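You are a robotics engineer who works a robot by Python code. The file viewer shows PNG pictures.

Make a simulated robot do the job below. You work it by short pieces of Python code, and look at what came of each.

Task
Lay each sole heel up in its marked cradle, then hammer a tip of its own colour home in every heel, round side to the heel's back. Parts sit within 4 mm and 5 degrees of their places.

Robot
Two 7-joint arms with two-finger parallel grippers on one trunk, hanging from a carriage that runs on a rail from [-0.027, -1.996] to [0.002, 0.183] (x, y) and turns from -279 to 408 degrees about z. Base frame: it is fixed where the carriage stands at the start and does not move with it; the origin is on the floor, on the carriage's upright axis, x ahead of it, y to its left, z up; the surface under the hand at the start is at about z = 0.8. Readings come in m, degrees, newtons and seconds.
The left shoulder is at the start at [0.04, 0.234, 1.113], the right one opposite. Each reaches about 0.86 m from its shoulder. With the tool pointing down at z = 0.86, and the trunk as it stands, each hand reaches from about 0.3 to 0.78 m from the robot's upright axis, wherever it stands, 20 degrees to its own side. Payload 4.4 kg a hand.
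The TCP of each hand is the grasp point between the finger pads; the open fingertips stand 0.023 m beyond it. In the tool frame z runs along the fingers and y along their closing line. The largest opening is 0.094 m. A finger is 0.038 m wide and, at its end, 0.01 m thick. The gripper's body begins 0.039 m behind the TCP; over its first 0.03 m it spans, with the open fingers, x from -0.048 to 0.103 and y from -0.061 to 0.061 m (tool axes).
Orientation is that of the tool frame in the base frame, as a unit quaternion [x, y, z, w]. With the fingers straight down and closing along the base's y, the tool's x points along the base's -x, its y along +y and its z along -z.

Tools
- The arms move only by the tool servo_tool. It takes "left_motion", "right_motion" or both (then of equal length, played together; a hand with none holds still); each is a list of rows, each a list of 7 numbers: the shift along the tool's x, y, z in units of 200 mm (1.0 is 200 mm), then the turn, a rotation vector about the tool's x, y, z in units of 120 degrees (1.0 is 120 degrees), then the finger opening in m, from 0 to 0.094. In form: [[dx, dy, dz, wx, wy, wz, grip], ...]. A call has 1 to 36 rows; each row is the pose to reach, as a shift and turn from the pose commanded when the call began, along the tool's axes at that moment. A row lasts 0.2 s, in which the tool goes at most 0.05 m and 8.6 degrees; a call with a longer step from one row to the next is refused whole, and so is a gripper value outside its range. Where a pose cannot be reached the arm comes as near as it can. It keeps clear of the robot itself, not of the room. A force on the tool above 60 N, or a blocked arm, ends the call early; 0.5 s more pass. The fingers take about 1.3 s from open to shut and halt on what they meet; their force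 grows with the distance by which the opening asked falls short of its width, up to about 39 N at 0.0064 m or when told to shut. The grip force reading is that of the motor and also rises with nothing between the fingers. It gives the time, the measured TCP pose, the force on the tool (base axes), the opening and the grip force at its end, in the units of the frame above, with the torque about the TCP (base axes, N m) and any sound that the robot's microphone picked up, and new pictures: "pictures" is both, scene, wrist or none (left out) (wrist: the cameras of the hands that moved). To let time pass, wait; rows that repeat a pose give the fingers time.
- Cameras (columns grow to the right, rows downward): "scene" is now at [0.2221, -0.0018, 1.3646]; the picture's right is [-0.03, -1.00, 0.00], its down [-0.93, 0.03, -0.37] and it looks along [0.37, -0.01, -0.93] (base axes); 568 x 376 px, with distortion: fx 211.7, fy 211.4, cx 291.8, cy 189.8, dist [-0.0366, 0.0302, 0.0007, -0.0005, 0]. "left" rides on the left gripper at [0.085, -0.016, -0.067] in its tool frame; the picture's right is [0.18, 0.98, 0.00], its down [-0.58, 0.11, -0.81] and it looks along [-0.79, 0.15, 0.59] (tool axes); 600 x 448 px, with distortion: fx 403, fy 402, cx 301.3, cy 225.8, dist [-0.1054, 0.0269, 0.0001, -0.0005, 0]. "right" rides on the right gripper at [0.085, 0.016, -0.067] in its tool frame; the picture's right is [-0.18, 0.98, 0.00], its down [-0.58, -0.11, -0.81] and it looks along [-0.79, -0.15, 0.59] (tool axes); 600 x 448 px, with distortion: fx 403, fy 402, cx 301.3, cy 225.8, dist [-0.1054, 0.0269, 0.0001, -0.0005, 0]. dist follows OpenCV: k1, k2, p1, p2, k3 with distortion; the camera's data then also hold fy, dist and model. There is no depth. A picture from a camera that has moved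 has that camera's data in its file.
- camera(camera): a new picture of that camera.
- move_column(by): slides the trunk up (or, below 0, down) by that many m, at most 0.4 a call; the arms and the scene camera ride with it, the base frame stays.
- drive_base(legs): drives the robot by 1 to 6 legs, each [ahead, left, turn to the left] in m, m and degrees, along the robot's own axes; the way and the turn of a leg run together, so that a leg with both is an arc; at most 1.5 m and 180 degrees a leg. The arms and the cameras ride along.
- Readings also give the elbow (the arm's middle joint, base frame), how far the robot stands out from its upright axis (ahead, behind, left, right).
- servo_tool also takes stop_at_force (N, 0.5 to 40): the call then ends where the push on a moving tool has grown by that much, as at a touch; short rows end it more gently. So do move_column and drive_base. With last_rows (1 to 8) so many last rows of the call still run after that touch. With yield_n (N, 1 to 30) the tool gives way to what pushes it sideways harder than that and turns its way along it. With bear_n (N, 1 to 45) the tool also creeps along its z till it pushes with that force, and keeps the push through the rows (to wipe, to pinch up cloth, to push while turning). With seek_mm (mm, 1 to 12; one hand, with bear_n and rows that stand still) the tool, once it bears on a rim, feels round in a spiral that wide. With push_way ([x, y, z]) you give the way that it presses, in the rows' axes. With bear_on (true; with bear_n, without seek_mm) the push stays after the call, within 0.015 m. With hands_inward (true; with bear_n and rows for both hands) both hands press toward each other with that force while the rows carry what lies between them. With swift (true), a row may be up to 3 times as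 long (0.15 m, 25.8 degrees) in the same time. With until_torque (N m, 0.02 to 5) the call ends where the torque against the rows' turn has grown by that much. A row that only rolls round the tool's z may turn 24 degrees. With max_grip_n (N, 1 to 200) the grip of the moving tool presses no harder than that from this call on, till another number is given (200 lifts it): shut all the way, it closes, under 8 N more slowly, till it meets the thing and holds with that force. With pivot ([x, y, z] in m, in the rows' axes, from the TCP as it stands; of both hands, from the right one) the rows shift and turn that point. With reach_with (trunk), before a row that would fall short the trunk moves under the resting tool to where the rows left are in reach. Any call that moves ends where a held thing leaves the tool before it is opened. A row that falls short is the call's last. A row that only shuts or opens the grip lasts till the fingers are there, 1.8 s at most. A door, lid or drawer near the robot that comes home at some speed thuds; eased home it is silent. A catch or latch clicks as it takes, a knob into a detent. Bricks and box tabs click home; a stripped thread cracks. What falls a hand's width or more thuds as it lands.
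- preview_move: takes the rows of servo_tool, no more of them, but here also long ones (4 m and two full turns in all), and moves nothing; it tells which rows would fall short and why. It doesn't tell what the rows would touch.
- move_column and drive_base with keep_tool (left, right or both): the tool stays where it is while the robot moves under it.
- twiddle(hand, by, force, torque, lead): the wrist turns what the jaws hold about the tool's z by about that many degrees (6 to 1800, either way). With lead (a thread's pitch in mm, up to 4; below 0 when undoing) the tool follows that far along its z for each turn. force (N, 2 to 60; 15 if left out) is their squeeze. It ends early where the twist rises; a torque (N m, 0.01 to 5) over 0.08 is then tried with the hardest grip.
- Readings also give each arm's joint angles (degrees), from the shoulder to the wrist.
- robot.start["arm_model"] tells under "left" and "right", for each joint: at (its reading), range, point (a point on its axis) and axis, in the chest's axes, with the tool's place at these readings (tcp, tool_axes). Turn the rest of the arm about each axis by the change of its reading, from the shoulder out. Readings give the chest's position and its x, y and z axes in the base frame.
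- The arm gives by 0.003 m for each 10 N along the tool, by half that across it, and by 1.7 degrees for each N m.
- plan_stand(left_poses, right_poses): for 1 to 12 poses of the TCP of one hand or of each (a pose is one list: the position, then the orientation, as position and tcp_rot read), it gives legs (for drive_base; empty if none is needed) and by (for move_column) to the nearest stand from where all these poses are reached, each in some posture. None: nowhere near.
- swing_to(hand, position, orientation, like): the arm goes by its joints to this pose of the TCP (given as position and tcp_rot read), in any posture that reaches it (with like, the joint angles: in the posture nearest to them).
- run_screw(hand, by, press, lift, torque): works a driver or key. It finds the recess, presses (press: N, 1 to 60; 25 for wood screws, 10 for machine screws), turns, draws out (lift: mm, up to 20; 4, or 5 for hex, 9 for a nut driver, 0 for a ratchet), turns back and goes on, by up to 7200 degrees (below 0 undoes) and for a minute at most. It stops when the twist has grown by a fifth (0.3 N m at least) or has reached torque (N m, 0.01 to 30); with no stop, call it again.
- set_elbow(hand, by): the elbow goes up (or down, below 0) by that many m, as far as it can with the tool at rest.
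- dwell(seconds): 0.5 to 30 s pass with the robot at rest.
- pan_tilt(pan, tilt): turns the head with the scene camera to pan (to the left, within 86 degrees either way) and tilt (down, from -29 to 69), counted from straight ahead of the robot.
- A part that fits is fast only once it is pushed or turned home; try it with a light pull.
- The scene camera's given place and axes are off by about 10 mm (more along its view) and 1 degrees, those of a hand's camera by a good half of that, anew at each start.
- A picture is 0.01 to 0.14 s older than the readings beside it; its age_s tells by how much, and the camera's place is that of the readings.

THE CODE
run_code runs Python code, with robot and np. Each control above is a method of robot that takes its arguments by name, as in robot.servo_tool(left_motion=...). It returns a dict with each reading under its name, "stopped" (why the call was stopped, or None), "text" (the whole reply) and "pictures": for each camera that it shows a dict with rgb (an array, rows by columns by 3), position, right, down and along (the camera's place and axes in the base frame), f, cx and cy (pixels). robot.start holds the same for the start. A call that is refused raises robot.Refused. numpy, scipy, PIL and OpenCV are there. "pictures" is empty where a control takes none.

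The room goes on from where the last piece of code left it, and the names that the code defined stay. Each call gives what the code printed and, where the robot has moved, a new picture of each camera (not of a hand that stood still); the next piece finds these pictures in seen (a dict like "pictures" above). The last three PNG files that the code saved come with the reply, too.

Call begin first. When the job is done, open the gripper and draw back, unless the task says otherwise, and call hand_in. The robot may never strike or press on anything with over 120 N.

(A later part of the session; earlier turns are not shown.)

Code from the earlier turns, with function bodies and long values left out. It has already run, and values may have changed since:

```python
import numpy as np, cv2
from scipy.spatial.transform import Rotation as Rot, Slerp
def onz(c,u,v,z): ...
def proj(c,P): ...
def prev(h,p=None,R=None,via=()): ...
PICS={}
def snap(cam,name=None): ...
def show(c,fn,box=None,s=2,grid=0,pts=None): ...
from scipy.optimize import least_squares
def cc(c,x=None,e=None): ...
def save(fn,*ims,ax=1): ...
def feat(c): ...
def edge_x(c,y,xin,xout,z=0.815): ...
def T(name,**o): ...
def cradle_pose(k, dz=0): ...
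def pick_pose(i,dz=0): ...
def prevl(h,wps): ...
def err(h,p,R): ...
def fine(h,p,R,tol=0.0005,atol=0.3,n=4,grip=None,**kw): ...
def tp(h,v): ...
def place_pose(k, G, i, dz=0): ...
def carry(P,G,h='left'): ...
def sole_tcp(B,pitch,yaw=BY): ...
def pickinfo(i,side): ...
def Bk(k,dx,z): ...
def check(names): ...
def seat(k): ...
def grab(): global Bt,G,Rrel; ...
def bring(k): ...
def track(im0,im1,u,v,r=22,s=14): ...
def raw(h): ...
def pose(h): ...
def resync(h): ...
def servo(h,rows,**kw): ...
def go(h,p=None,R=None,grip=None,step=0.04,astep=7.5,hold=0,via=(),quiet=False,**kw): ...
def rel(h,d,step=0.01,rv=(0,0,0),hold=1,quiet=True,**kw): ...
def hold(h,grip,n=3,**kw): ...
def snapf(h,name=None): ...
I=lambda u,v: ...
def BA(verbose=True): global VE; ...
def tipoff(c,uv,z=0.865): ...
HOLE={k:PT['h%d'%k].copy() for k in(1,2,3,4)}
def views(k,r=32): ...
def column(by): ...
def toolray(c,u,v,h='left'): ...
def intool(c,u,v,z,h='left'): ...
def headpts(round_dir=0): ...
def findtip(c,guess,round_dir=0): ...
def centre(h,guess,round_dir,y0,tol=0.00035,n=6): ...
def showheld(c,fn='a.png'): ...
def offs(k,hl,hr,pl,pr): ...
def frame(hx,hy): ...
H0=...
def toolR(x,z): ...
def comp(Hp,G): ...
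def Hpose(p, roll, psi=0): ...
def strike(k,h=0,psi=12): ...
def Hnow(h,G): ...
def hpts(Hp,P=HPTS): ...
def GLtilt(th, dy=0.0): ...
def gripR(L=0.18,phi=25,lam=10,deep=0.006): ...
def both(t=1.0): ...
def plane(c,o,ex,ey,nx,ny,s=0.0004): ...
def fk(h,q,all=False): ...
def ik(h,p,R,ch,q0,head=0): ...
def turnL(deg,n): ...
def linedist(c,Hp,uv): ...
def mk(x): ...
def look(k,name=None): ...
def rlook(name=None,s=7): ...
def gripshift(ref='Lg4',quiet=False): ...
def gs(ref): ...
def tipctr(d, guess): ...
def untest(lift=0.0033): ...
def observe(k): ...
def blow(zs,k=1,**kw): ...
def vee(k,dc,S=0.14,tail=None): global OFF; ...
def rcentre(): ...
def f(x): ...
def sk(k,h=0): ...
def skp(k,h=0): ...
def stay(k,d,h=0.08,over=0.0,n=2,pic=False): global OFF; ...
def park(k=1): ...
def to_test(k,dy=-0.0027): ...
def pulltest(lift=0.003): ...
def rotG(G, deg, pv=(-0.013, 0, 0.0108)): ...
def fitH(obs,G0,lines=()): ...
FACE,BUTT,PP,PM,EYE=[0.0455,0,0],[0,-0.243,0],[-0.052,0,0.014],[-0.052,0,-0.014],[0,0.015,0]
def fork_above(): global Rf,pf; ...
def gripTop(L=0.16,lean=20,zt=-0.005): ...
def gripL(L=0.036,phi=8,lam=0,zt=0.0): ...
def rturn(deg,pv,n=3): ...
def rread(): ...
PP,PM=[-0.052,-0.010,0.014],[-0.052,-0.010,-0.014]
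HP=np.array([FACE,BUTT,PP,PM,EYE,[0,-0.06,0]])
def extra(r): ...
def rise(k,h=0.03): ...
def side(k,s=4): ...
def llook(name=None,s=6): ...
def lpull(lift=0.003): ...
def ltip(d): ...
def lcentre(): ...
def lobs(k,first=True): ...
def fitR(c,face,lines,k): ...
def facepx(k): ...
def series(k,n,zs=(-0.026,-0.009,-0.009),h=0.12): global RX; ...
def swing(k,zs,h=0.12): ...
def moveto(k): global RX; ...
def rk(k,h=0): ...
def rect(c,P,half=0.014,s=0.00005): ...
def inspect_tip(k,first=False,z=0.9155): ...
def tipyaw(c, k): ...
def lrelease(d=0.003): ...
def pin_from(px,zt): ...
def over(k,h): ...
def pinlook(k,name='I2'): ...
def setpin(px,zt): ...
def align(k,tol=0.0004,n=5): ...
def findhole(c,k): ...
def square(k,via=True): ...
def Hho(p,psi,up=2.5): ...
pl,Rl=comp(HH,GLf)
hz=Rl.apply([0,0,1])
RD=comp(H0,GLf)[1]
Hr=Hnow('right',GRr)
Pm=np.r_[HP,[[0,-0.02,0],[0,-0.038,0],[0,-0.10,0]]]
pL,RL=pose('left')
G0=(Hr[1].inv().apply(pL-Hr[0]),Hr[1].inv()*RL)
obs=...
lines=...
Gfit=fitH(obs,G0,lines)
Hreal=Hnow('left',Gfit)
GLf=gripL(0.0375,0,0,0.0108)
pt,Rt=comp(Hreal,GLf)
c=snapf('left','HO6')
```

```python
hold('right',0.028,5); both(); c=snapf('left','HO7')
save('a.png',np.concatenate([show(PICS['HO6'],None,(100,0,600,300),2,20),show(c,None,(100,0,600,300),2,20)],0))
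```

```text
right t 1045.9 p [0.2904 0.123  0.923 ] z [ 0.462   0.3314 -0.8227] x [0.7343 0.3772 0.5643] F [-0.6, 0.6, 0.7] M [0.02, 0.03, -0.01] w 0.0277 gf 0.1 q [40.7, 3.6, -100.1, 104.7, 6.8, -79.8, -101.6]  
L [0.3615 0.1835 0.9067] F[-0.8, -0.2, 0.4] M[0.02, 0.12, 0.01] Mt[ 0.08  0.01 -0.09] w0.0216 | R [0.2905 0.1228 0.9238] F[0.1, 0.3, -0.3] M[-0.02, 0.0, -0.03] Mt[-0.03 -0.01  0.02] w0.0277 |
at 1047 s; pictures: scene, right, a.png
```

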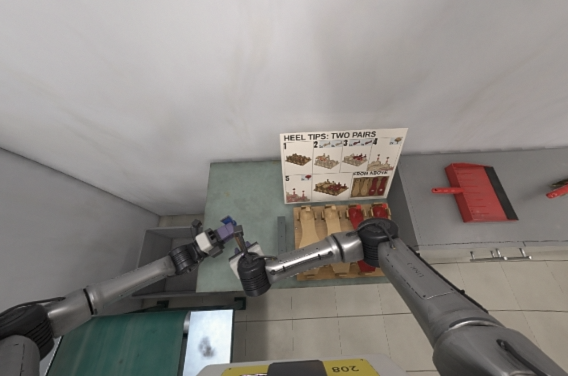

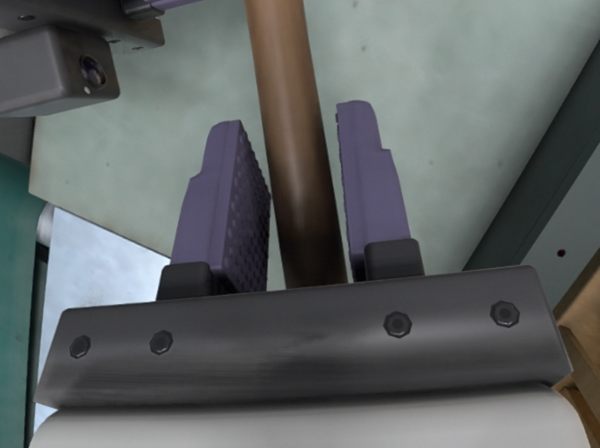

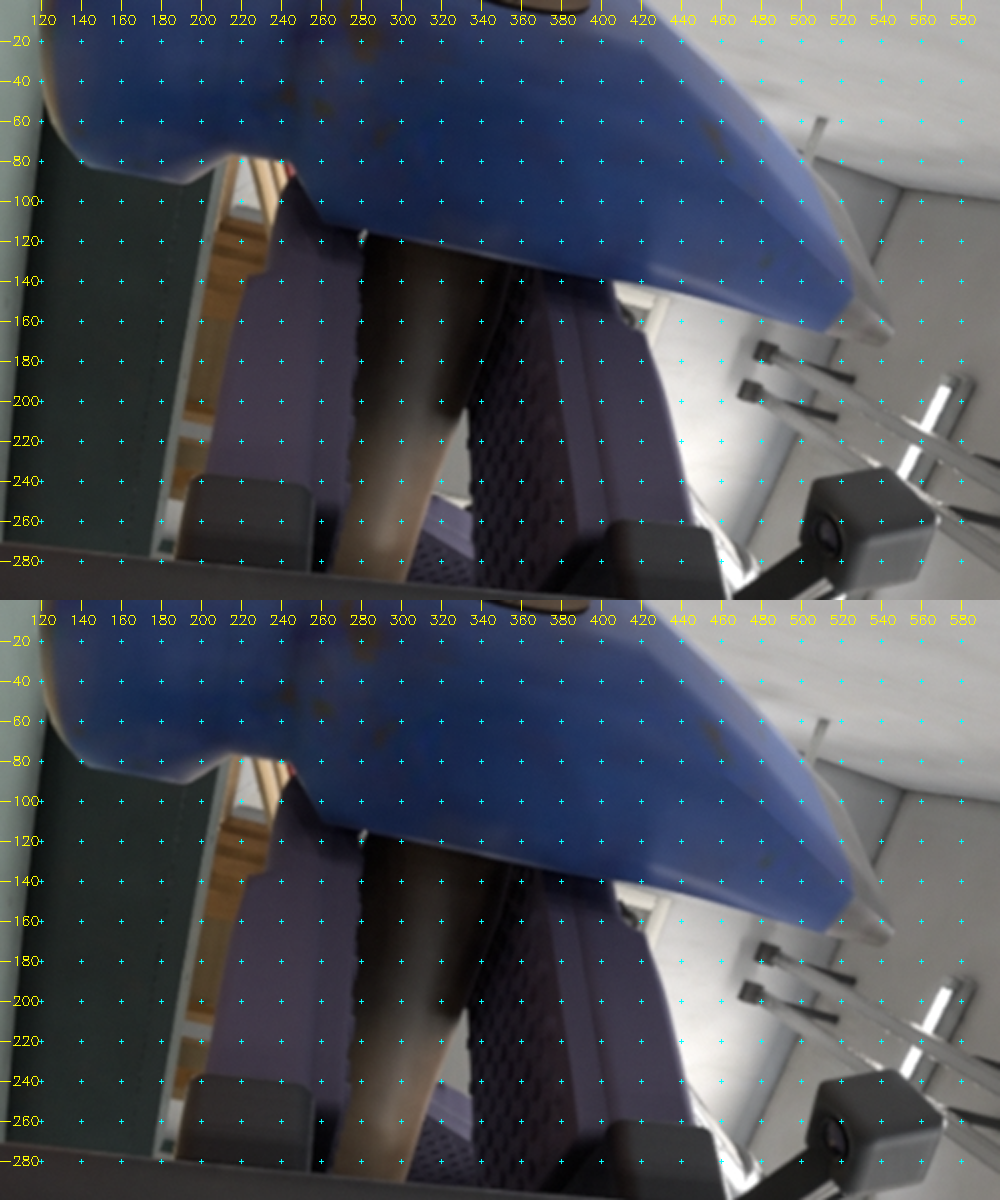

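```python
r=both(1.5); print(r['text'])
s=snap('scene'); u,v=np.round(proj(s,pose('left')[0])[0]); save('a.png',show(s,None,(u-70,v-40,u+60,v+70),8,20))
```

```text
L [0.3616 0.1834 0.9067] F[-0.2, -0.5, -0.5] M[0.05, 0.1, 0.04] Mt[ 0.09  0.04 -0.06] w0.0216 | R [0.2905 0.1229 0.9239] F[-0.5, 0.0, 0.9] M[0.04, -0.02, -0.02] Mt[0.01 0.04 0.03] w0.0277 | 
time: 1048.4
left_position: [0.3616, 0.1834, 0.9067]
left_tcp_rot: [0.695, 0.22, 0.158, 0.666]
left_ft_force: [-0.2, -0.5, -0.5]
left_mean force: [-0.1, 0.19, -0.09]
left_moment: [0.05, 0.1, 0.04]
left_grip_width: 0.0216
left_grip_force: 39.0
left_joint angles: [21.2, 56.6, -79.7, 96.8, -146.1, -36.0, 98.8]
left_elbow: [0.1298, 0.5087, 1.1408]
right_position: [0.2905, 0.1229, 0.9239]
right_tcp_rot: [0.925, 0.235, 0.277, -0.11]
right_ft_force: [-0.5, 0.0, 0.9]
right_mean force: [0.13, -0.07, -0.16]
right_moment: [0.04, -0.02, -0.02]
right_grip_width: 0.0277
right_grip_force: 0.0
right_joint angles: [40.7, 3.6, -100.1, 104.7, 6.8, -79.8, -101.6]
right_elbow: [0.2819, -0.254, 1.0722]
trunk travel left (down, up): [-0.494, 0.276]
robot x, y, heading: [0.0027, -0.0234, -0.2]
stands out: [0.42, 0.094, 0.605, 0.301]
chest position: [-0.0013, -0.0235, 1.357]
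chest axes: [[1.0, -0.0029, -0.0002], [0.0029, 1.0, -0.0001], [0.0002, 0.0001, 1.0]]
head pan, tilt: [-1.7, 68.3]
at 1048 s; pictures: scene, a.png
```

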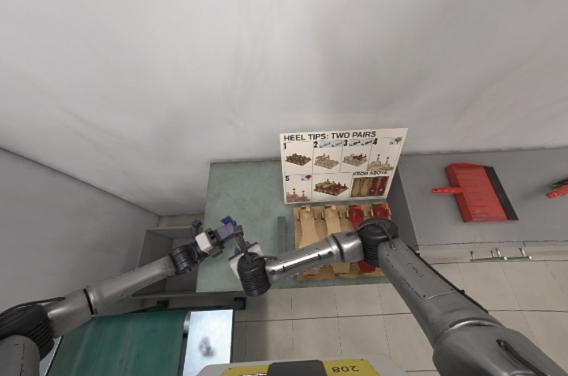

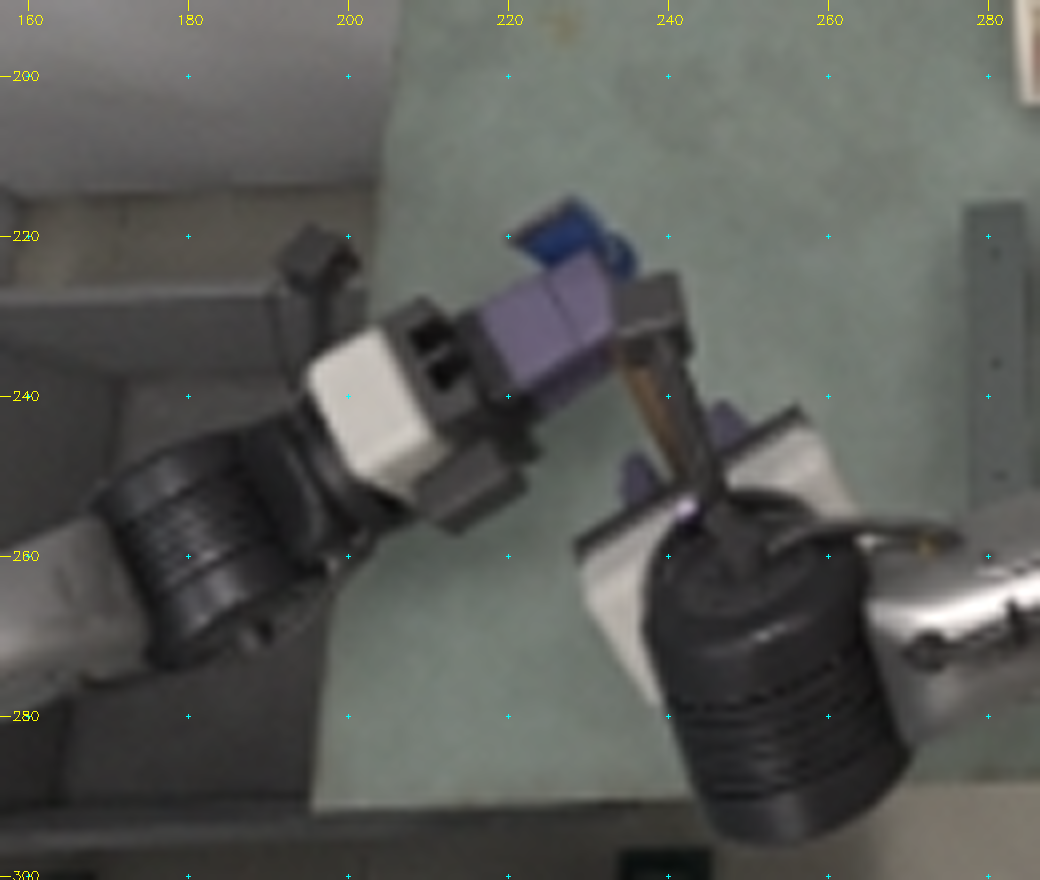

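```python
hold('right',0.05,4); p,R=pose('right')
go('right',p+[0,0,0.012],R,0.05,step=0.004,hold=1,stop_at_force=4); r=both(); print(r['left_mean force'],r['right_mean force'])
c=snapf('left','HO8'); save('a.png',show(c,None,(100,0,600,300),2,20))
```

```text
right t 1049.8 p [0.2904 0.1229 0.9232] z [ 0.4617  0.332  -0.8226] x [0.7347 0.3764 0.5643] F [-0.1, 0.0, 0.2] M [0.03, -0.01, 0.01] w 0.05 gf 0.0 q [40.7, 3.7, -100.1, 104.8, 6.8, -79.8, -101.6]  
right t 1051.2 p [0.2908 0.1228 0.935 ] z [ 0.4615  0.3323 -0.8225] x [0.735  0.3759 0.5643] F [-0.5, 0.7, -0.3] M [0.0, -0.01, 0.01] w 0.05 gf 0.1 q [41.4, 3.5, -99.4, 106.1, 7.7, -81.2, -101.9]  
L [0.3615 0.1834 0.9067] F[-0.4, 0.8, 0.2] M[0.06, 0.08, 0.0] Mt[ 0.09  0.   -0.04] w0.0216 | R [0.2926 0.1226 0.934 ] F[-0.8, 0.4, 0.6] M[0.0, -0.01, 0.01] Mt[ 0.    0.01 -0.01] w0.05 | 
[-0.24, 0.02, -0.03] [-0.12, 0.05, -0.16]
at 1052 s; pictures: scene, right, a.png
```

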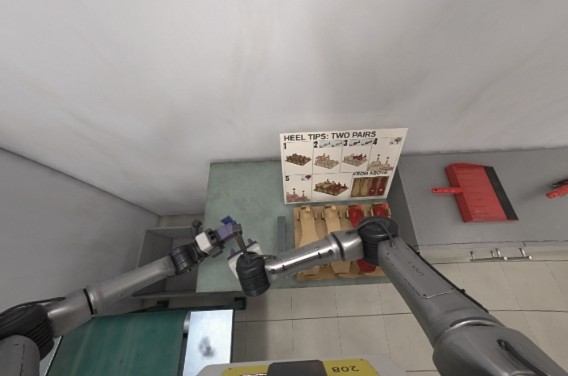

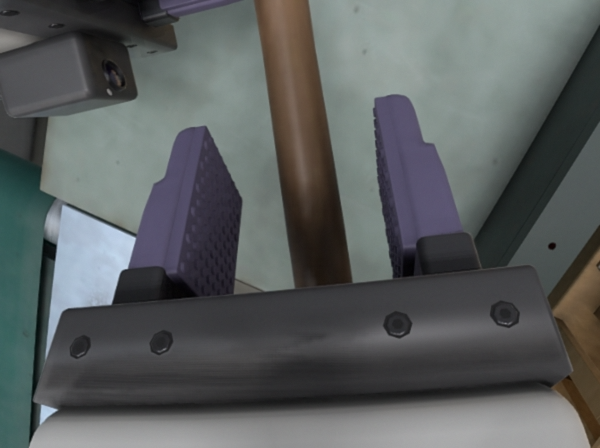

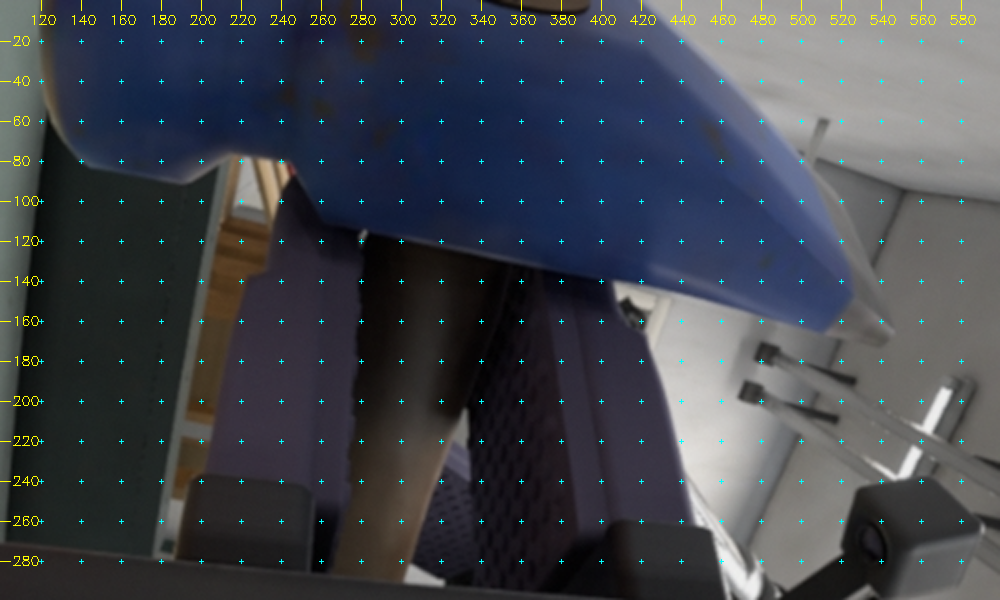

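```python
p,R=pose('right')
go('right',p+[0,0,0.07],R,0.05,step=0.015,hold=0,quiet=True)
go('right',[0.30,-0.15,1.06],R,0.094,via=[(p+[0,-0.03,0.12],R)],hold=1)
pL,RL=pose('left')
prev('left',[0.33,0.24,0.93],RD,via=[(pL+[0,0.01,0.02],RL)])
for f in np.linspace(0,1,7):
    Rm_=RL*Rot.from_rotvec((RL.inv()*RD).as_rotvec()*f); pp=(pL+[0,0.01,0.02])*(1-f)+np.array([0.33,0.24,0.93])*f
    RH=Rm_*GLf[1].inv(); Hh=(pp-RH.apply(GLf[0]),RH); print(np.round(hpts(Hh,HP[:2]),3).tolist())
```

```text
right t 1055.6 p [ 0.2983 -0.0733  1.0592] z [ 0.4614  0.3327 -0.8225] x [0.735  0.3759 0.5643] F [0.6, 0.4, -0.3] M [-0.01, -0.03, -0.02] w 0.0942 gf 0.1 q [48.7, 34.7, -90.1, 143.9, 18.3, -88.5, -107.2]  
every row is in reach
[[0.395, 0.205, 0.879], [0.191, 0.079, 0.942]]
[[0.376, 0.223, 0.876], [0.208, 0.063, 0.96]]
[[0.356, 0.24, 0.877], [0.23, 0.048, 0.969]]
[[0.336, 0.254, 0.883], [0.255, 0.037, 0.969]]
[[0.316, 0.265, 0.892], [0.282, 0.03, 0.959]]
[[0.299, 0.273, 0.905], [0.307, 0.029, 0.941]]
[[0.285, 0.278, 0.92], [0.328, 0.035, 0.916]]
at 1056 s; pictures: scene, right
```

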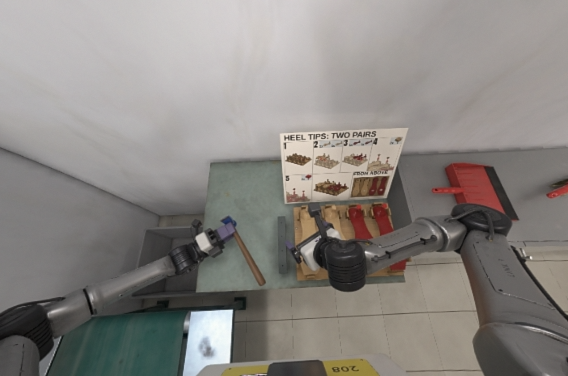

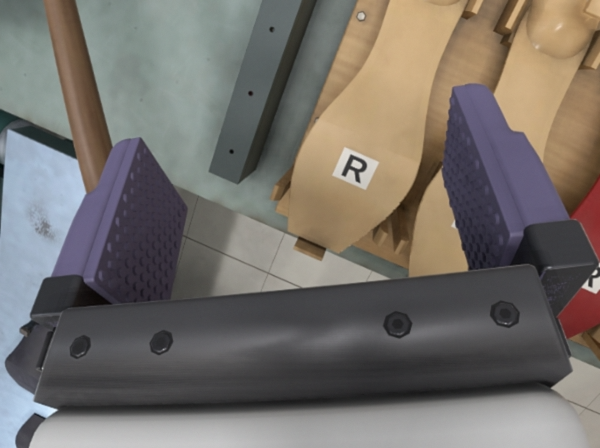

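```python
resync('right'); p,R=pose('right')
r=prev('right',[0.40,-0.50,1.03],R,via=[([0.39,-0.12,1.04],R)])
if 'every row' in r['text']:
    go('right',[0.40,-0.50,1.03],R,0.094,via=[([0.39,-0.12,1.04],R)],hold=1)
    go('left',[0.33,0.24,0.93],RD,0.0,via=[(pL+[0,0.01,0.02],RL)],step=0.02,astep=4,hold=1)
    c=snapf('left','HO9'); s=snap('scene'); Hh=Hnow('left',GLf); u,v=np.round(proj(s,hpts(Hh,np.array([[0,-0.1,0]])))[0])
    save('a.png',show(c,None,(100,0,600,300),2,20),show(s,None,(u-70,v-45,u+70,v+55),6,20,proj(s,hpts(Hh,HP))))
```

```text
right hand would fall short: row 10, 11 (row 10: joint 7 at its end (1 is at the shoulder); short by 0.01 m and 0.0 degrees; another posture of the arm reaches the last pose; with reach_with the robot looks for a place from which the rows are in reach)
at 1056 s; pictures: scene
```

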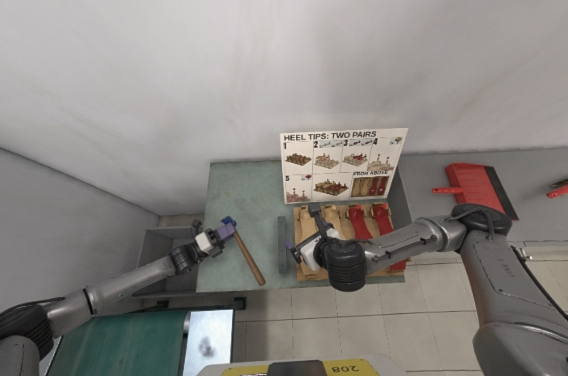

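```python
Rp=Rot.from_euler('z',-35,degrees=True)*R
r=prev('right',[0.42,-0.33,1.03],Rp,via=[([0.39,-0.12,1.04],R)])
if 'every row' in r['text']:
    go('right',[0.42,-0.33,1.03],Rp,0.094,via=[([0.39,-0.12,1.04],R)],hold=1)
    go('left',[0.33,0.24,0.93],RD,0.0,via=[(pL+[0,0.01,0.02],RL)],step=0.02,astep=4,hold=1)
    c=snapf('left','HO9'); s=snap('scene'); Hh=Hnow('left',GLf); u,v=np.round(proj(s,hpts(Hh,np.array([[0,-0.1,0]])))[0])
    save('a.png',show(c,None,(100,0,600,300),2,20),show(s,None,(u-70,v-45,u+70,v+55),6,20,proj(s,hpts(Hh,HP))))
```

```text
every row is in reach
right t 1058.0 p [ 0.4206 -0.3291  1.0297] z [ 0.5698  0.0115 -0.8217] x [ 0.817  -0.1156  0.5649] F [-0.2, -0.5, -0.7] M [0.02, 0.0, -0.04] w 0.0942 gf 0.0 q [47.3, 69.1, -79.8, 129.8, 24.9, -63.4, -98.9]  
left t 1064.0 p [0.3297 0.2396 0.93  ] z [ 0.002   0.0173 -0.9998] x [0.0096 0.9998 0.0173] F [-0.4, 0.2, -4.6] M [-0.04, 0.01, -0.02] w 0.0214 gf 39.0 q [0.4, 39.1, -27.3, 122.7, -146.0, 100.8, 130.0]
at 1064 s; pictures: scene, right, left, a.png
```

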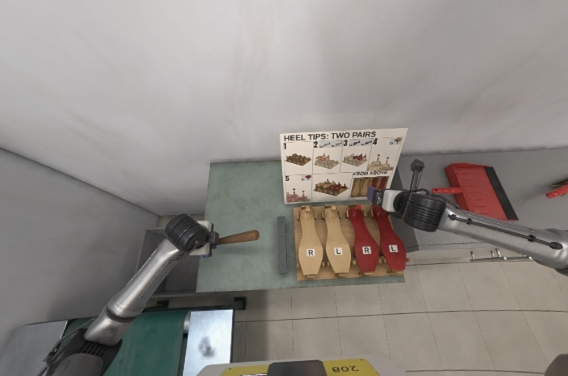

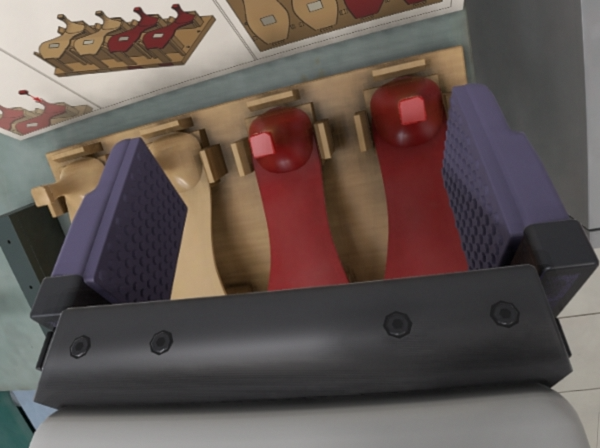

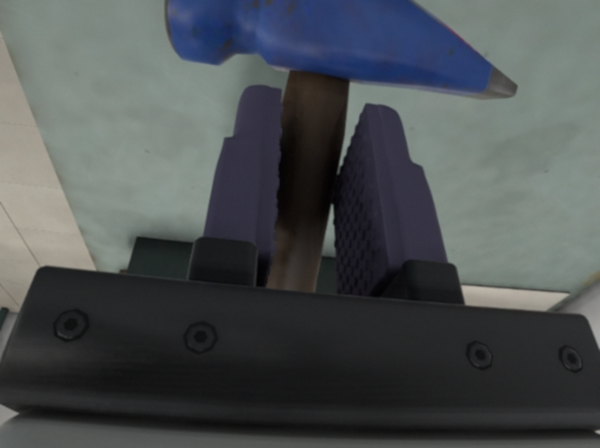

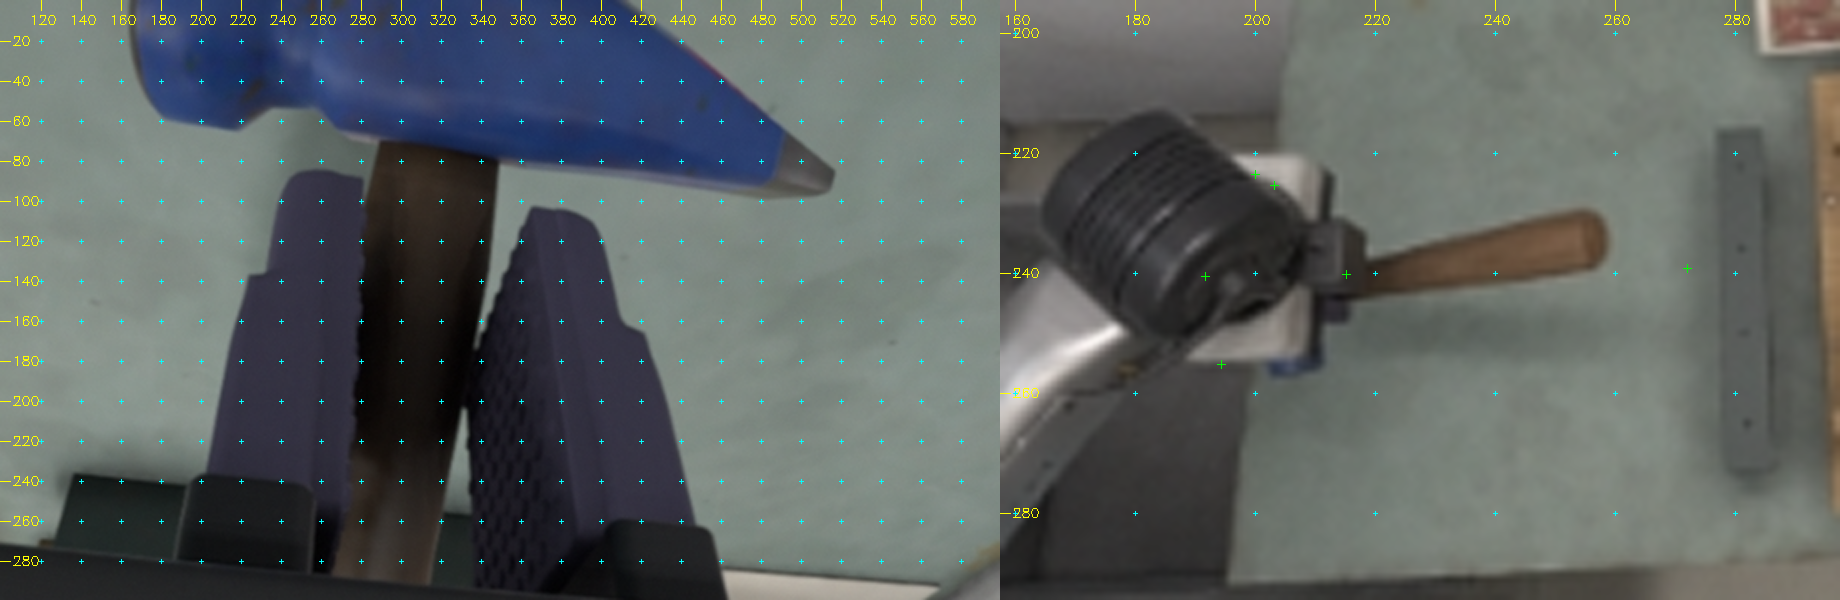

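```python
PICS['HOs9']=s
obs=[('HO9',PM,(516,88),1),('HOs9',BUTT,(255+0.5,234),2),('HO9',FACE,(165,-10),0.05)]
lines=[('HO9',(314,120),1),('HO9',(305,200),1),('HO9',(295,275),1)]
def fit2():
    def mk(x): # tilt about closing line, pivot offsets
        return gripL(x[0],x[3],x[1],x[2])
    def f(x):
        Hp=Hnow('left',mk(x)); r=[]
        for n_,P,uv,w in obs: r+=list(w*(proj(cc(PICS[n_]),hpts(Hp,np.array([P],float)))[0]-uv)*([1,0.2] if n_=='HOs9' else [1,1]))
        r.append((x[2]-0.0108)*400)
        return np.array(r)
    s_=least_squares(f,[0.0375,-20,0.0108,0],x_scale=[1e-3,1,1e-3,1]); print(s_.x,s_.fun.round(1)); return mk(s_.x)
Gt=fit2(); Hh=Hnow('left',Gt); print(hpts(Hh,np.r_[HP,[[0,0,0]]]).round(3)); print(proj(c,hpts(Hh,Pm)).round())
prev('left',[0.2415,0.255,0.825],RD,via=[([0.2415,0.255,0.90],RD)])
```

```text
[  0.0368 -50.8488   0.0297 -36.7365] [ 0.   0.5  1.8  5.1 -0.5 12.   7.6]
[[0.293 0.242 0.946]
 [0.329 0.113 0.738]
 [0.364 0.29  0.895]
 [0.38  0.272 0.909]
 [0.33  0.272 0.941]
 [0.33  0.226 0.882]
 [0.33  0.263 0.929]]
[[156. 231.]
 [276. 121.]
 [478. -15.]
 [516.  88.]
 [342. 138.]
 [300. 128.]
 [315. 131.]
 [307. 129.]
 [291. 125.]]
every row is in reach
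at 1064 s; pictures: scene
```

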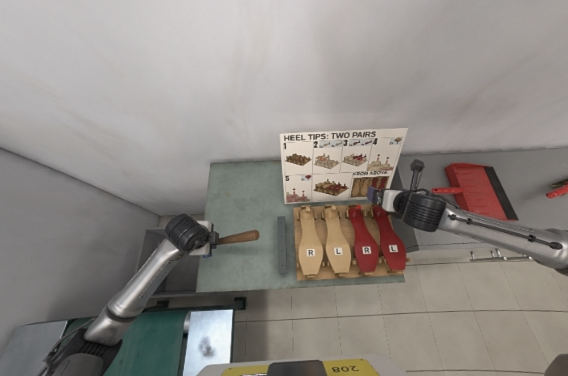

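```python
def f(x):
    Hp=Hnow('left',gripL(x[0],x[3],x[1],x[2])); r=[]
    for n_,P,uv,w in obs: r+=list(w*(proj(cc(PICS[n_]),hpts(Hp,np.array([P],float)))[0]-uv)*([1,0.2] if n_=='HOs9' else [1,1]))
    r+= [(x[2]-0.0108)*400,x[3]*0.3]
    return np.array(r)
s_=least_squares(f,[0.0375,25,0.0108,0],x_scale=[1e-3,1,1e-3,1]); print(s_.x,s_.fun.round(1)); Gt=gripL(s_.x[0],s_.x[3],s_.x[1],s_.x[2])
Hh=Hnow('left',Gt); print(hpts(Hh,np.r_[HP,[[0,0,0]]]).round(3)); print(proj(c,hpts(Hh,Pm)).round())
save('a.png',show(c,None,(100,0,600,300),2,20,proj(c,hpts(Hh,Pm))),show(s,None,(u-70,v-45,u+70,v+55),6,20,proj(s,hpts(Hh,HP))))
```

```text
[ 0.0405 34.9152  0.0156 -5.346 ] [ 0.4  0.2 -0.3 -0.3 -0.5 -0.5  1.9 -1.6]
[[0.285 0.276 0.895]
 [0.328 0.072 1.027]
 [0.38  0.254 0.882]
 [0.383 0.27  0.905]
 [0.33  0.286 0.883]
 [0.33  0.224 0.925]
 [0.33  0.273 0.892]]
[[156. -19.]
 [240. 576.]
 [461.  85.]
 [516.  88.]
 [342. -45.]
 [298. 224.]
 [320.  90.]
 [309. 153.]
 [280. 333.]]
at 1064 s; pictures: a.png
```

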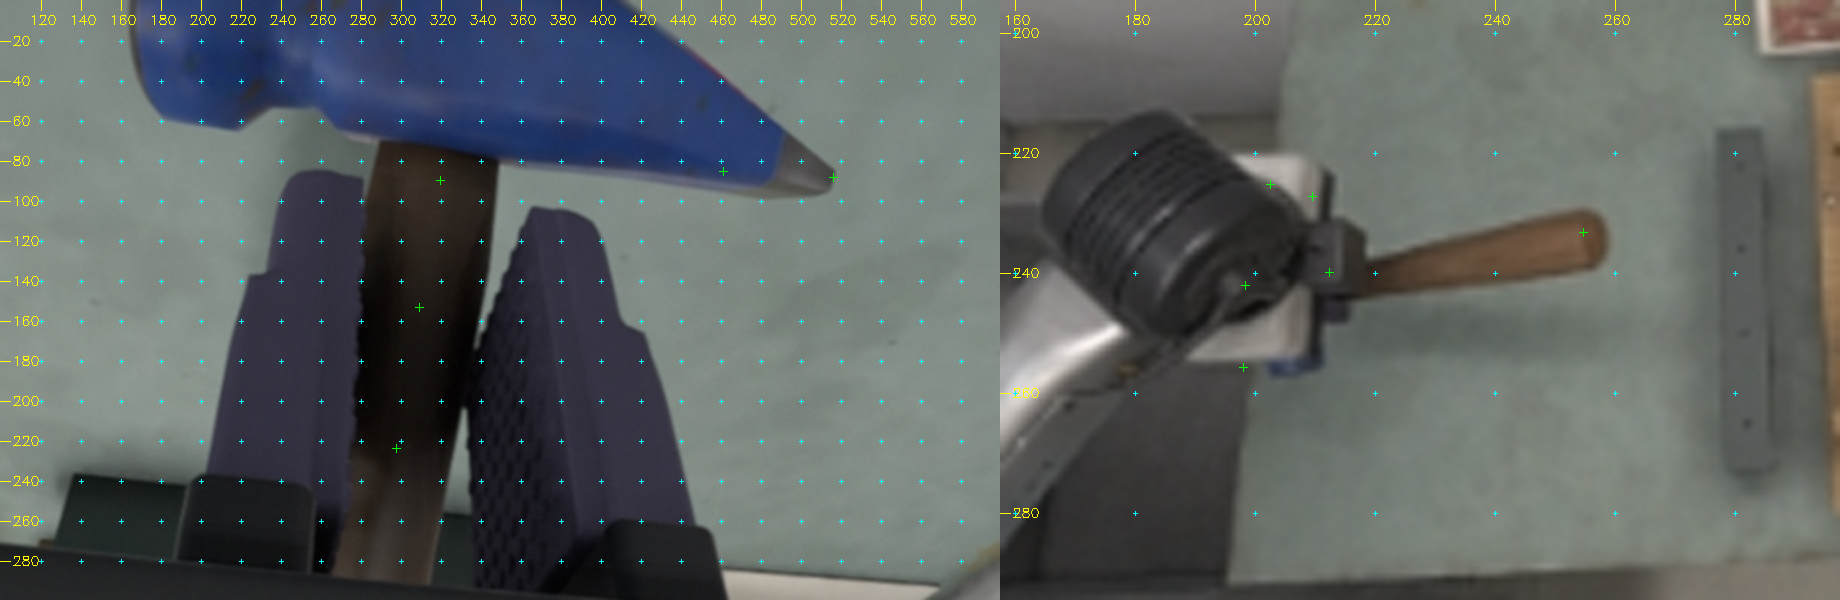

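```python
go('left',[0.242,0.257,0.875],RD,0.0,via=[([0.242,0.257,0.91],RD)],step=0.015,hold=1)
r=rel('left',[0,0,-0.03],step=0.002,hold=0,stop_at_force=2.0,quiet=False); r=both(); print(r['left_mean force'])
c=snapf('left','HO10'); s=snap('scene'); u,v=np.round(proj(s,[0.24,0.18,0.82])[0])
save('a.png',show(c,None,(100,0,600,300),2,20),show(s,None,(u-70,v-45,u+70,v+55),6,20))
```

```text
left t 1066.3 p [0.242  0.2569 0.8743] z [-0.0003  0.0168 -0.9999] x [0.0096 0.9998 0.0168] F [-0.4, -0.2, -4.0] M [-0.05, 0.01, 0.0] w 0.0214 gf 38.9 q [-13.8, 46.5, -30.6, 124.7, -151.5, 86.0, 134.3]  
left t 1067.7 p [0.2386 0.2573 0.8696] z [-0.0003  0.0168 -0.9999] x [0.0096 0.9998 0.0168] F [0.3, -0.2, -4.1] M [-0.04, 0.0, -0.02] w 0.0214 gf 38.7 q [-13.8, 46.2, -30.8, 124.4, -151.8, 85.8, 134.2] STOP stopped in row 4 (left hand): the force on the tool changed by as much as was asked; the commanded pose now lies on the row's line, as far along as the tool got
L [0.2387 0.2572 0.8698] F[0.0, 0.8, -3.9] M[-0.06, -0.02, -0.04] Mt[-0.02 -0.06  0.04] w0.0214 | R [ 0.4211 -0.3283  1.0294] F[-0.1, 0.1, 0.4] M[0.03, 0.01, 0.02] Mt[ 0.03 -0.01  0.  ] w0.0942 | 
[0.22, -0.23, -4.69]
at 1069 s; pictures: scene, left, a.png
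```

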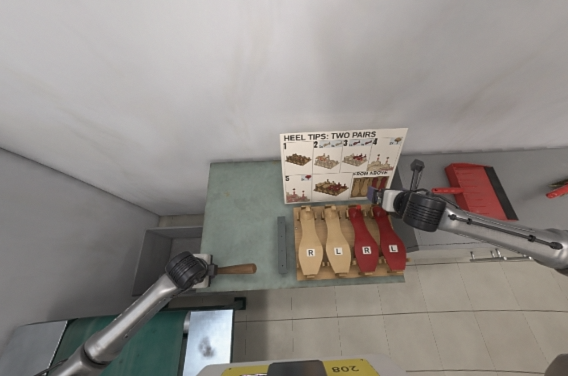

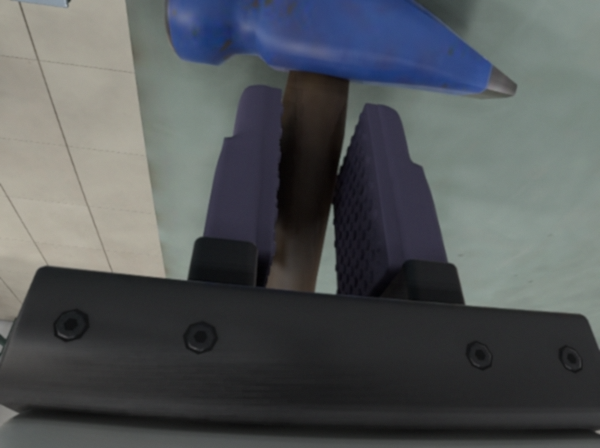

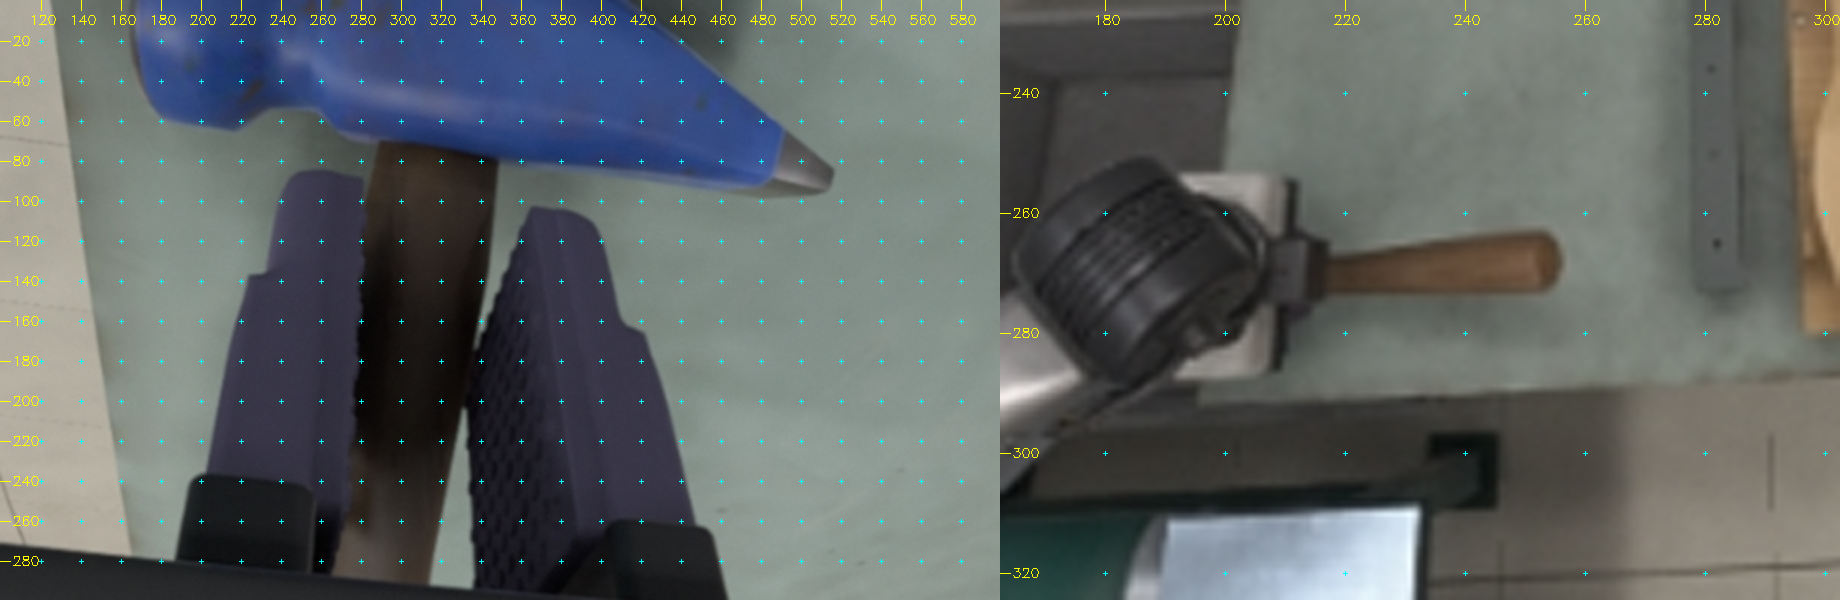

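```python
go('left',[0.247,0.257,0.866],RD,0.0,step=0.005,hold=1,quiet=True)
r=rel('left',[0,0,-0.02],step=0.002,hold=0,stop_at_force=3.5,quiet=False); r=both(); print(r['left_mean force'])
c=snapf('left','HO10'); s=snap('scene'); u,v=np.round(proj(s,[0.24,0.18,0.82])[0])
save('a.png',show(c,None,(100,0,600,300),2,20),show(s,None,(u-70,v-45,u+70,v+55),6,20))
```

```text
left t 1070.7 p [0.2503 0.2559 0.8666] z [-0.0077  0.018  -0.9998] x [0.0087 0.9998 0.0179] F [0.0, -1.1, -2.1] M [-0.02, 0.07, 0.01] w 0.0216 gf 39.4 q [-12.4, 45.3, -30.9, 122.8, -151.2, 86.2, 133.5] STOP stopped in row 3 (left hand): the force on the tool changed by as much as was asked; the commanded pose now lies on the row's line, as far along as the tool got
L [0.2492 0.2558 0.8673] F[-0.1, 0.1, -2.7] M[0.04, 0.03, -0.02] Mt[0.03 0.04 0.02] w0.0214 | R [ 0.4213 -0.3281  1.0294] F[-0.1, -0.5, 1.2] M[0.0, 0.03, -0.01] Mt[-0.01 -0.03  0.01] w0.0942 | 
[-0.03, -0.42, -2.61]
at 1072 s; pictures: scene, left, a.png
```

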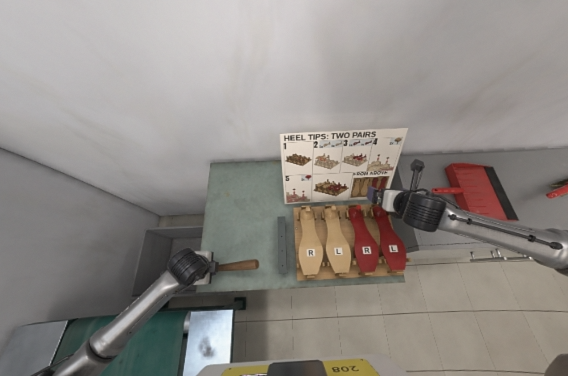

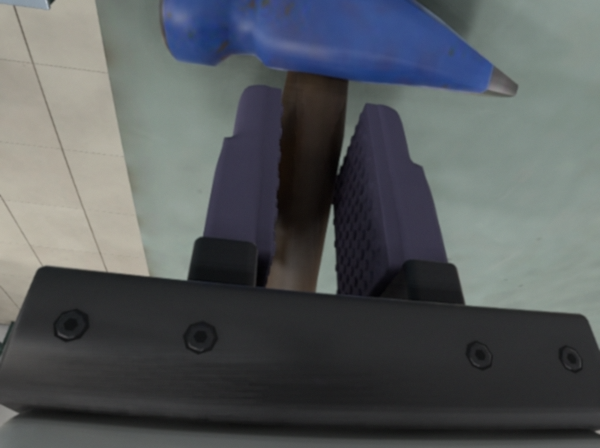

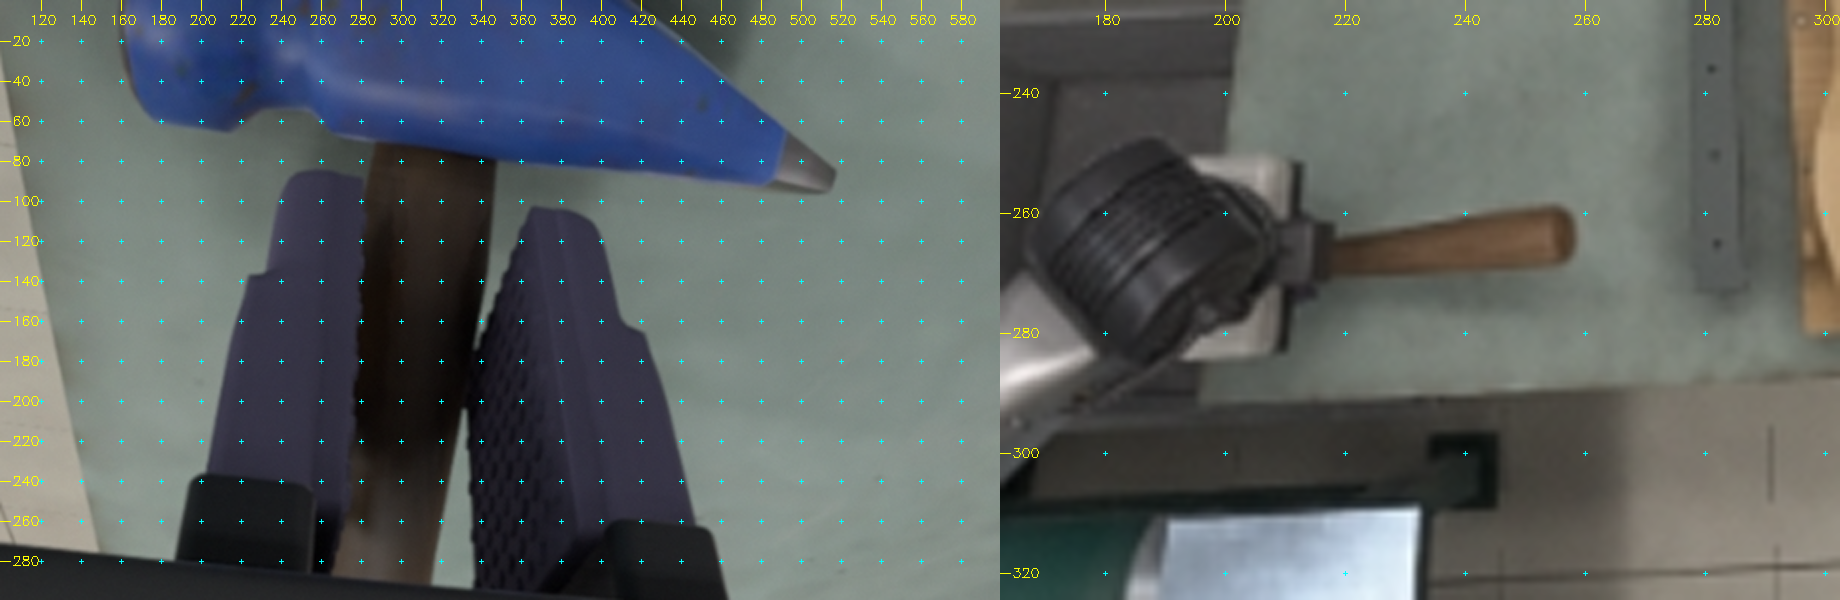

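```python
print('edge',onz(s,[199,262],0.80),onz(s,[196,290],0.80),'holder top',onz(s,[278.5,262],0.855),onz(s,[278.5,272],0.855),onz(s,[285.5,272],0.855))
print('tip1',proj(s,HOLE[1]+[0,0,0.005]), 'tcp',proj(s,pose('left')[0]), 'H0',proj(s,hpts(H0,HP)))
s0=robot.start['pictures']['scene']; print(s0['position'],s['position'])
save('a.png',show(cc(dict(s0)),None,(170,190,330,320),5,20),show(s,None,(170,190,330,320),5,20,proj(s,hpts(H0,HP))))
```

```text
Traceback (most recent call last):
  File "code209", line 1, in <module>
    print('edge',onz(s,[199,262],0.80),onz(s,[196,290],0.80),'holder top',onz(s,[278.5,262],0.855),onz(s,[278.5,272],0.855),onz(s,[285.5,272],0.855))
                 ~~~^^^^^^^^^^^^^^^^^^
TypeError: onz() missing 1 required positional argument: 'z'
at 1072 s; pictures: none, as the robot has not moved
```

```python
print('edge',onz(s,199,262,0.80),onz(s,196,290,0.80),'holder top',onz(s,278.5,262,0.855),onz(s,278.5,272,0.855),onz(s,285.5,272,0.855))
print('tip1',proj(s,HOLE[1]+[0,0,0.005]), 'tcp',proj(s,pose('left')[0]), 'H0',proj(s,hpts(H0,HP)))
s0=robot.start['pictures']['scene']; print(s0['position'],s['position'])
save('a.png',show(s0['rgb'],None,(150,170,330,320),5,20),show(s,None,(150,170,330,320),5,20,proj(s,hpts(H0,HP))))
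```

```text
edge [0.2716 0.3109 0.8   ] [0.1786 0.3097 0.8   ] holder top [0.2601 0.0179 0.855 ] [0.2283 0.0183 0.855 ] [ 0.2276 -0.005   0.855 ]
tip1 [[308.2336 209.1307]] tcp [[206.5454 267.1924]] H0 [[197.7843 284.907 ]
 [268.5347 269.3518]
 [205.6224 255.7818]
 [202.7774 255.1503]
 [195.2642 270.9393]
 [216.6213 270.4906]]
[ 0.2221 -0.0018  1.3646] [ 0.2216 -0.0258  1.6088]
at 1072 s; pictures: a.png
```

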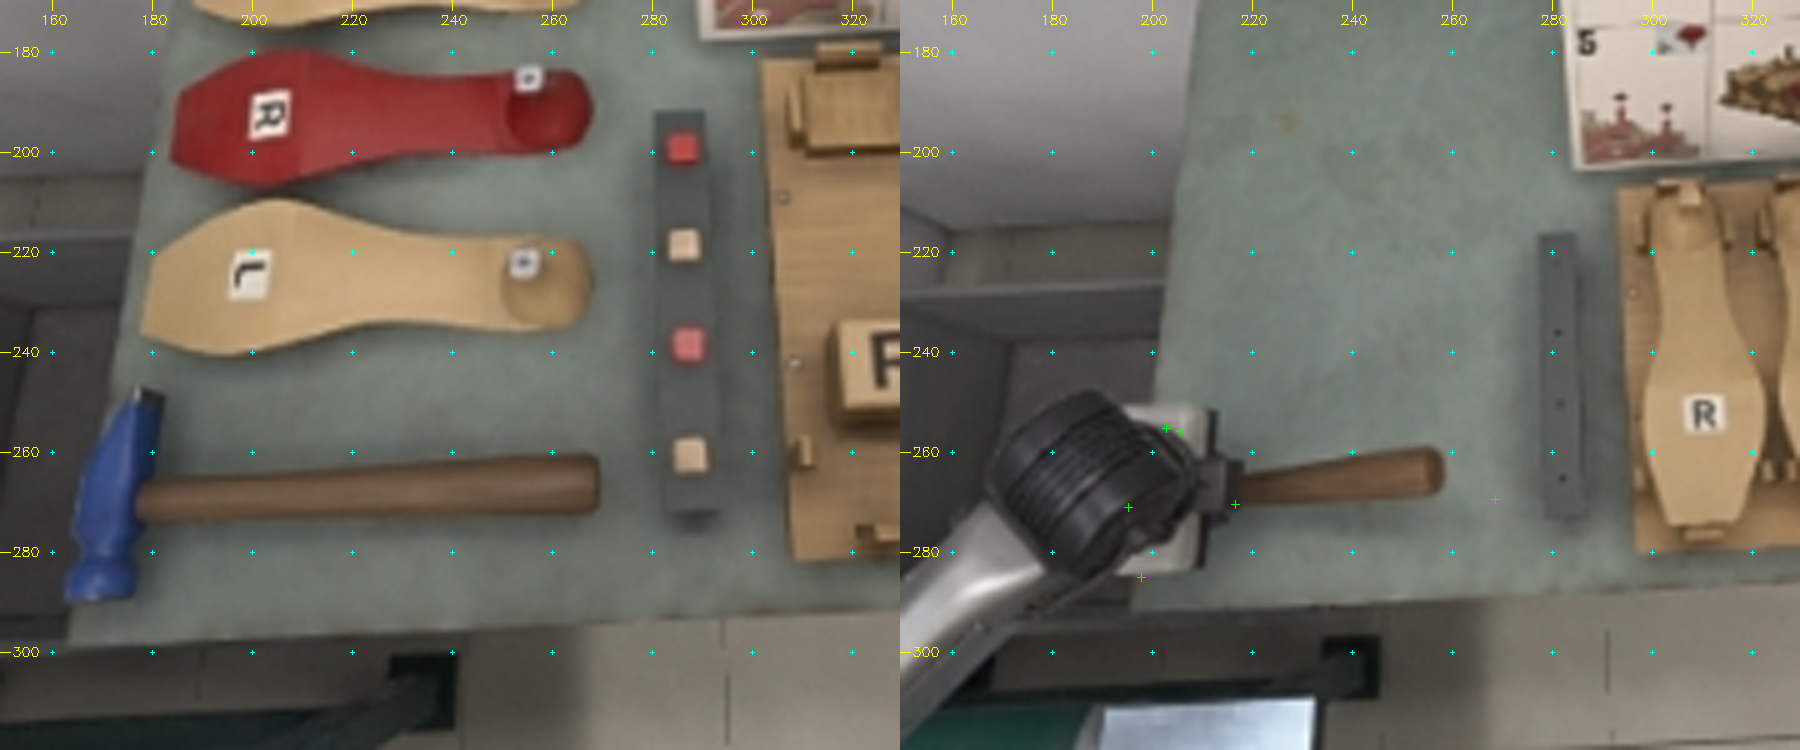

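```python
go('left',[0.247,0.265,0.867],RD,0.0,via=[([0.247,0.257,0.871],RD),([0.247,0.265,0.871],RD)],step=0.004,hold=1)
for y,z in ((0.261,0.860),(0.256,0.852),(0.252,0.843)):
    r=go('left',[0.247,y,z],RD,0.0,step=0.002,hold=2,stop_at_force=12)
    if r['stopped']: break
c=snapf('left','HO11'); s=snap('scene'); u,v=np.round(proj(s,[0.24,0.18,0.82])[0])
save('a.png',show(c,None,(100,0,600,300),2,20),show(s,None,(u-70,v-45,u+70,v+55),6,20,proj(s,hpts(H0,HP))))
```

```text
left t 1073.4 p [0.2471 0.2659 0.8685] z [ 0.0008  0.0179 -0.9998] x [0.0086 0.9998 0.0179] F [1.0, -1.5, 3.6] M [-0.01, 0.32, 0.11] w 0.0214 gf 38.9 q [-13.7, 46.8, -29.8, 123.5, -150.8, 85.2, 133.4]  
left t 1075.0 p [0.2472 0.2608 0.8603] z [ 0.0011  0.0182 -0.9998] x [0.0077 0.9998 0.0182] F [1.7, -4.3, 5.2] M [0.05, 0.31, 0.07] w 0.0212 gf 39.0 q [-13.5, 45.5, -30.6, 122.4, -152.1, 84.9, 133.3]  
left t 1076.6 p [0.2472 0.2555 0.8527] z [ 0.0005  0.0177 -0.9998] x [0.008  0.9998 0.0177] F [1.5, -3.0, 6.3] M [0.0, 0.35, 0.08] w 0.0212 gf 39.4 q [-13.1, 44.4, -31.3, 121.3, -153.0, 84.6, 133.2]  
left t 1078.4 p [0.2471 0.2518 0.8436] z [ 0.0001  0.0185 -0.9998] x [0.0075 0.9998 0.0185] F [-0.6, -3.7, 4.4] M [0.09, 0.33, 0.15] w 0.0216 gf 38.7 q [-12.8, 43.3, -32.1, 119.5, -153.9, 84.0, 132.8]
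at 1078 s; pictures: scene, left, a.png
```

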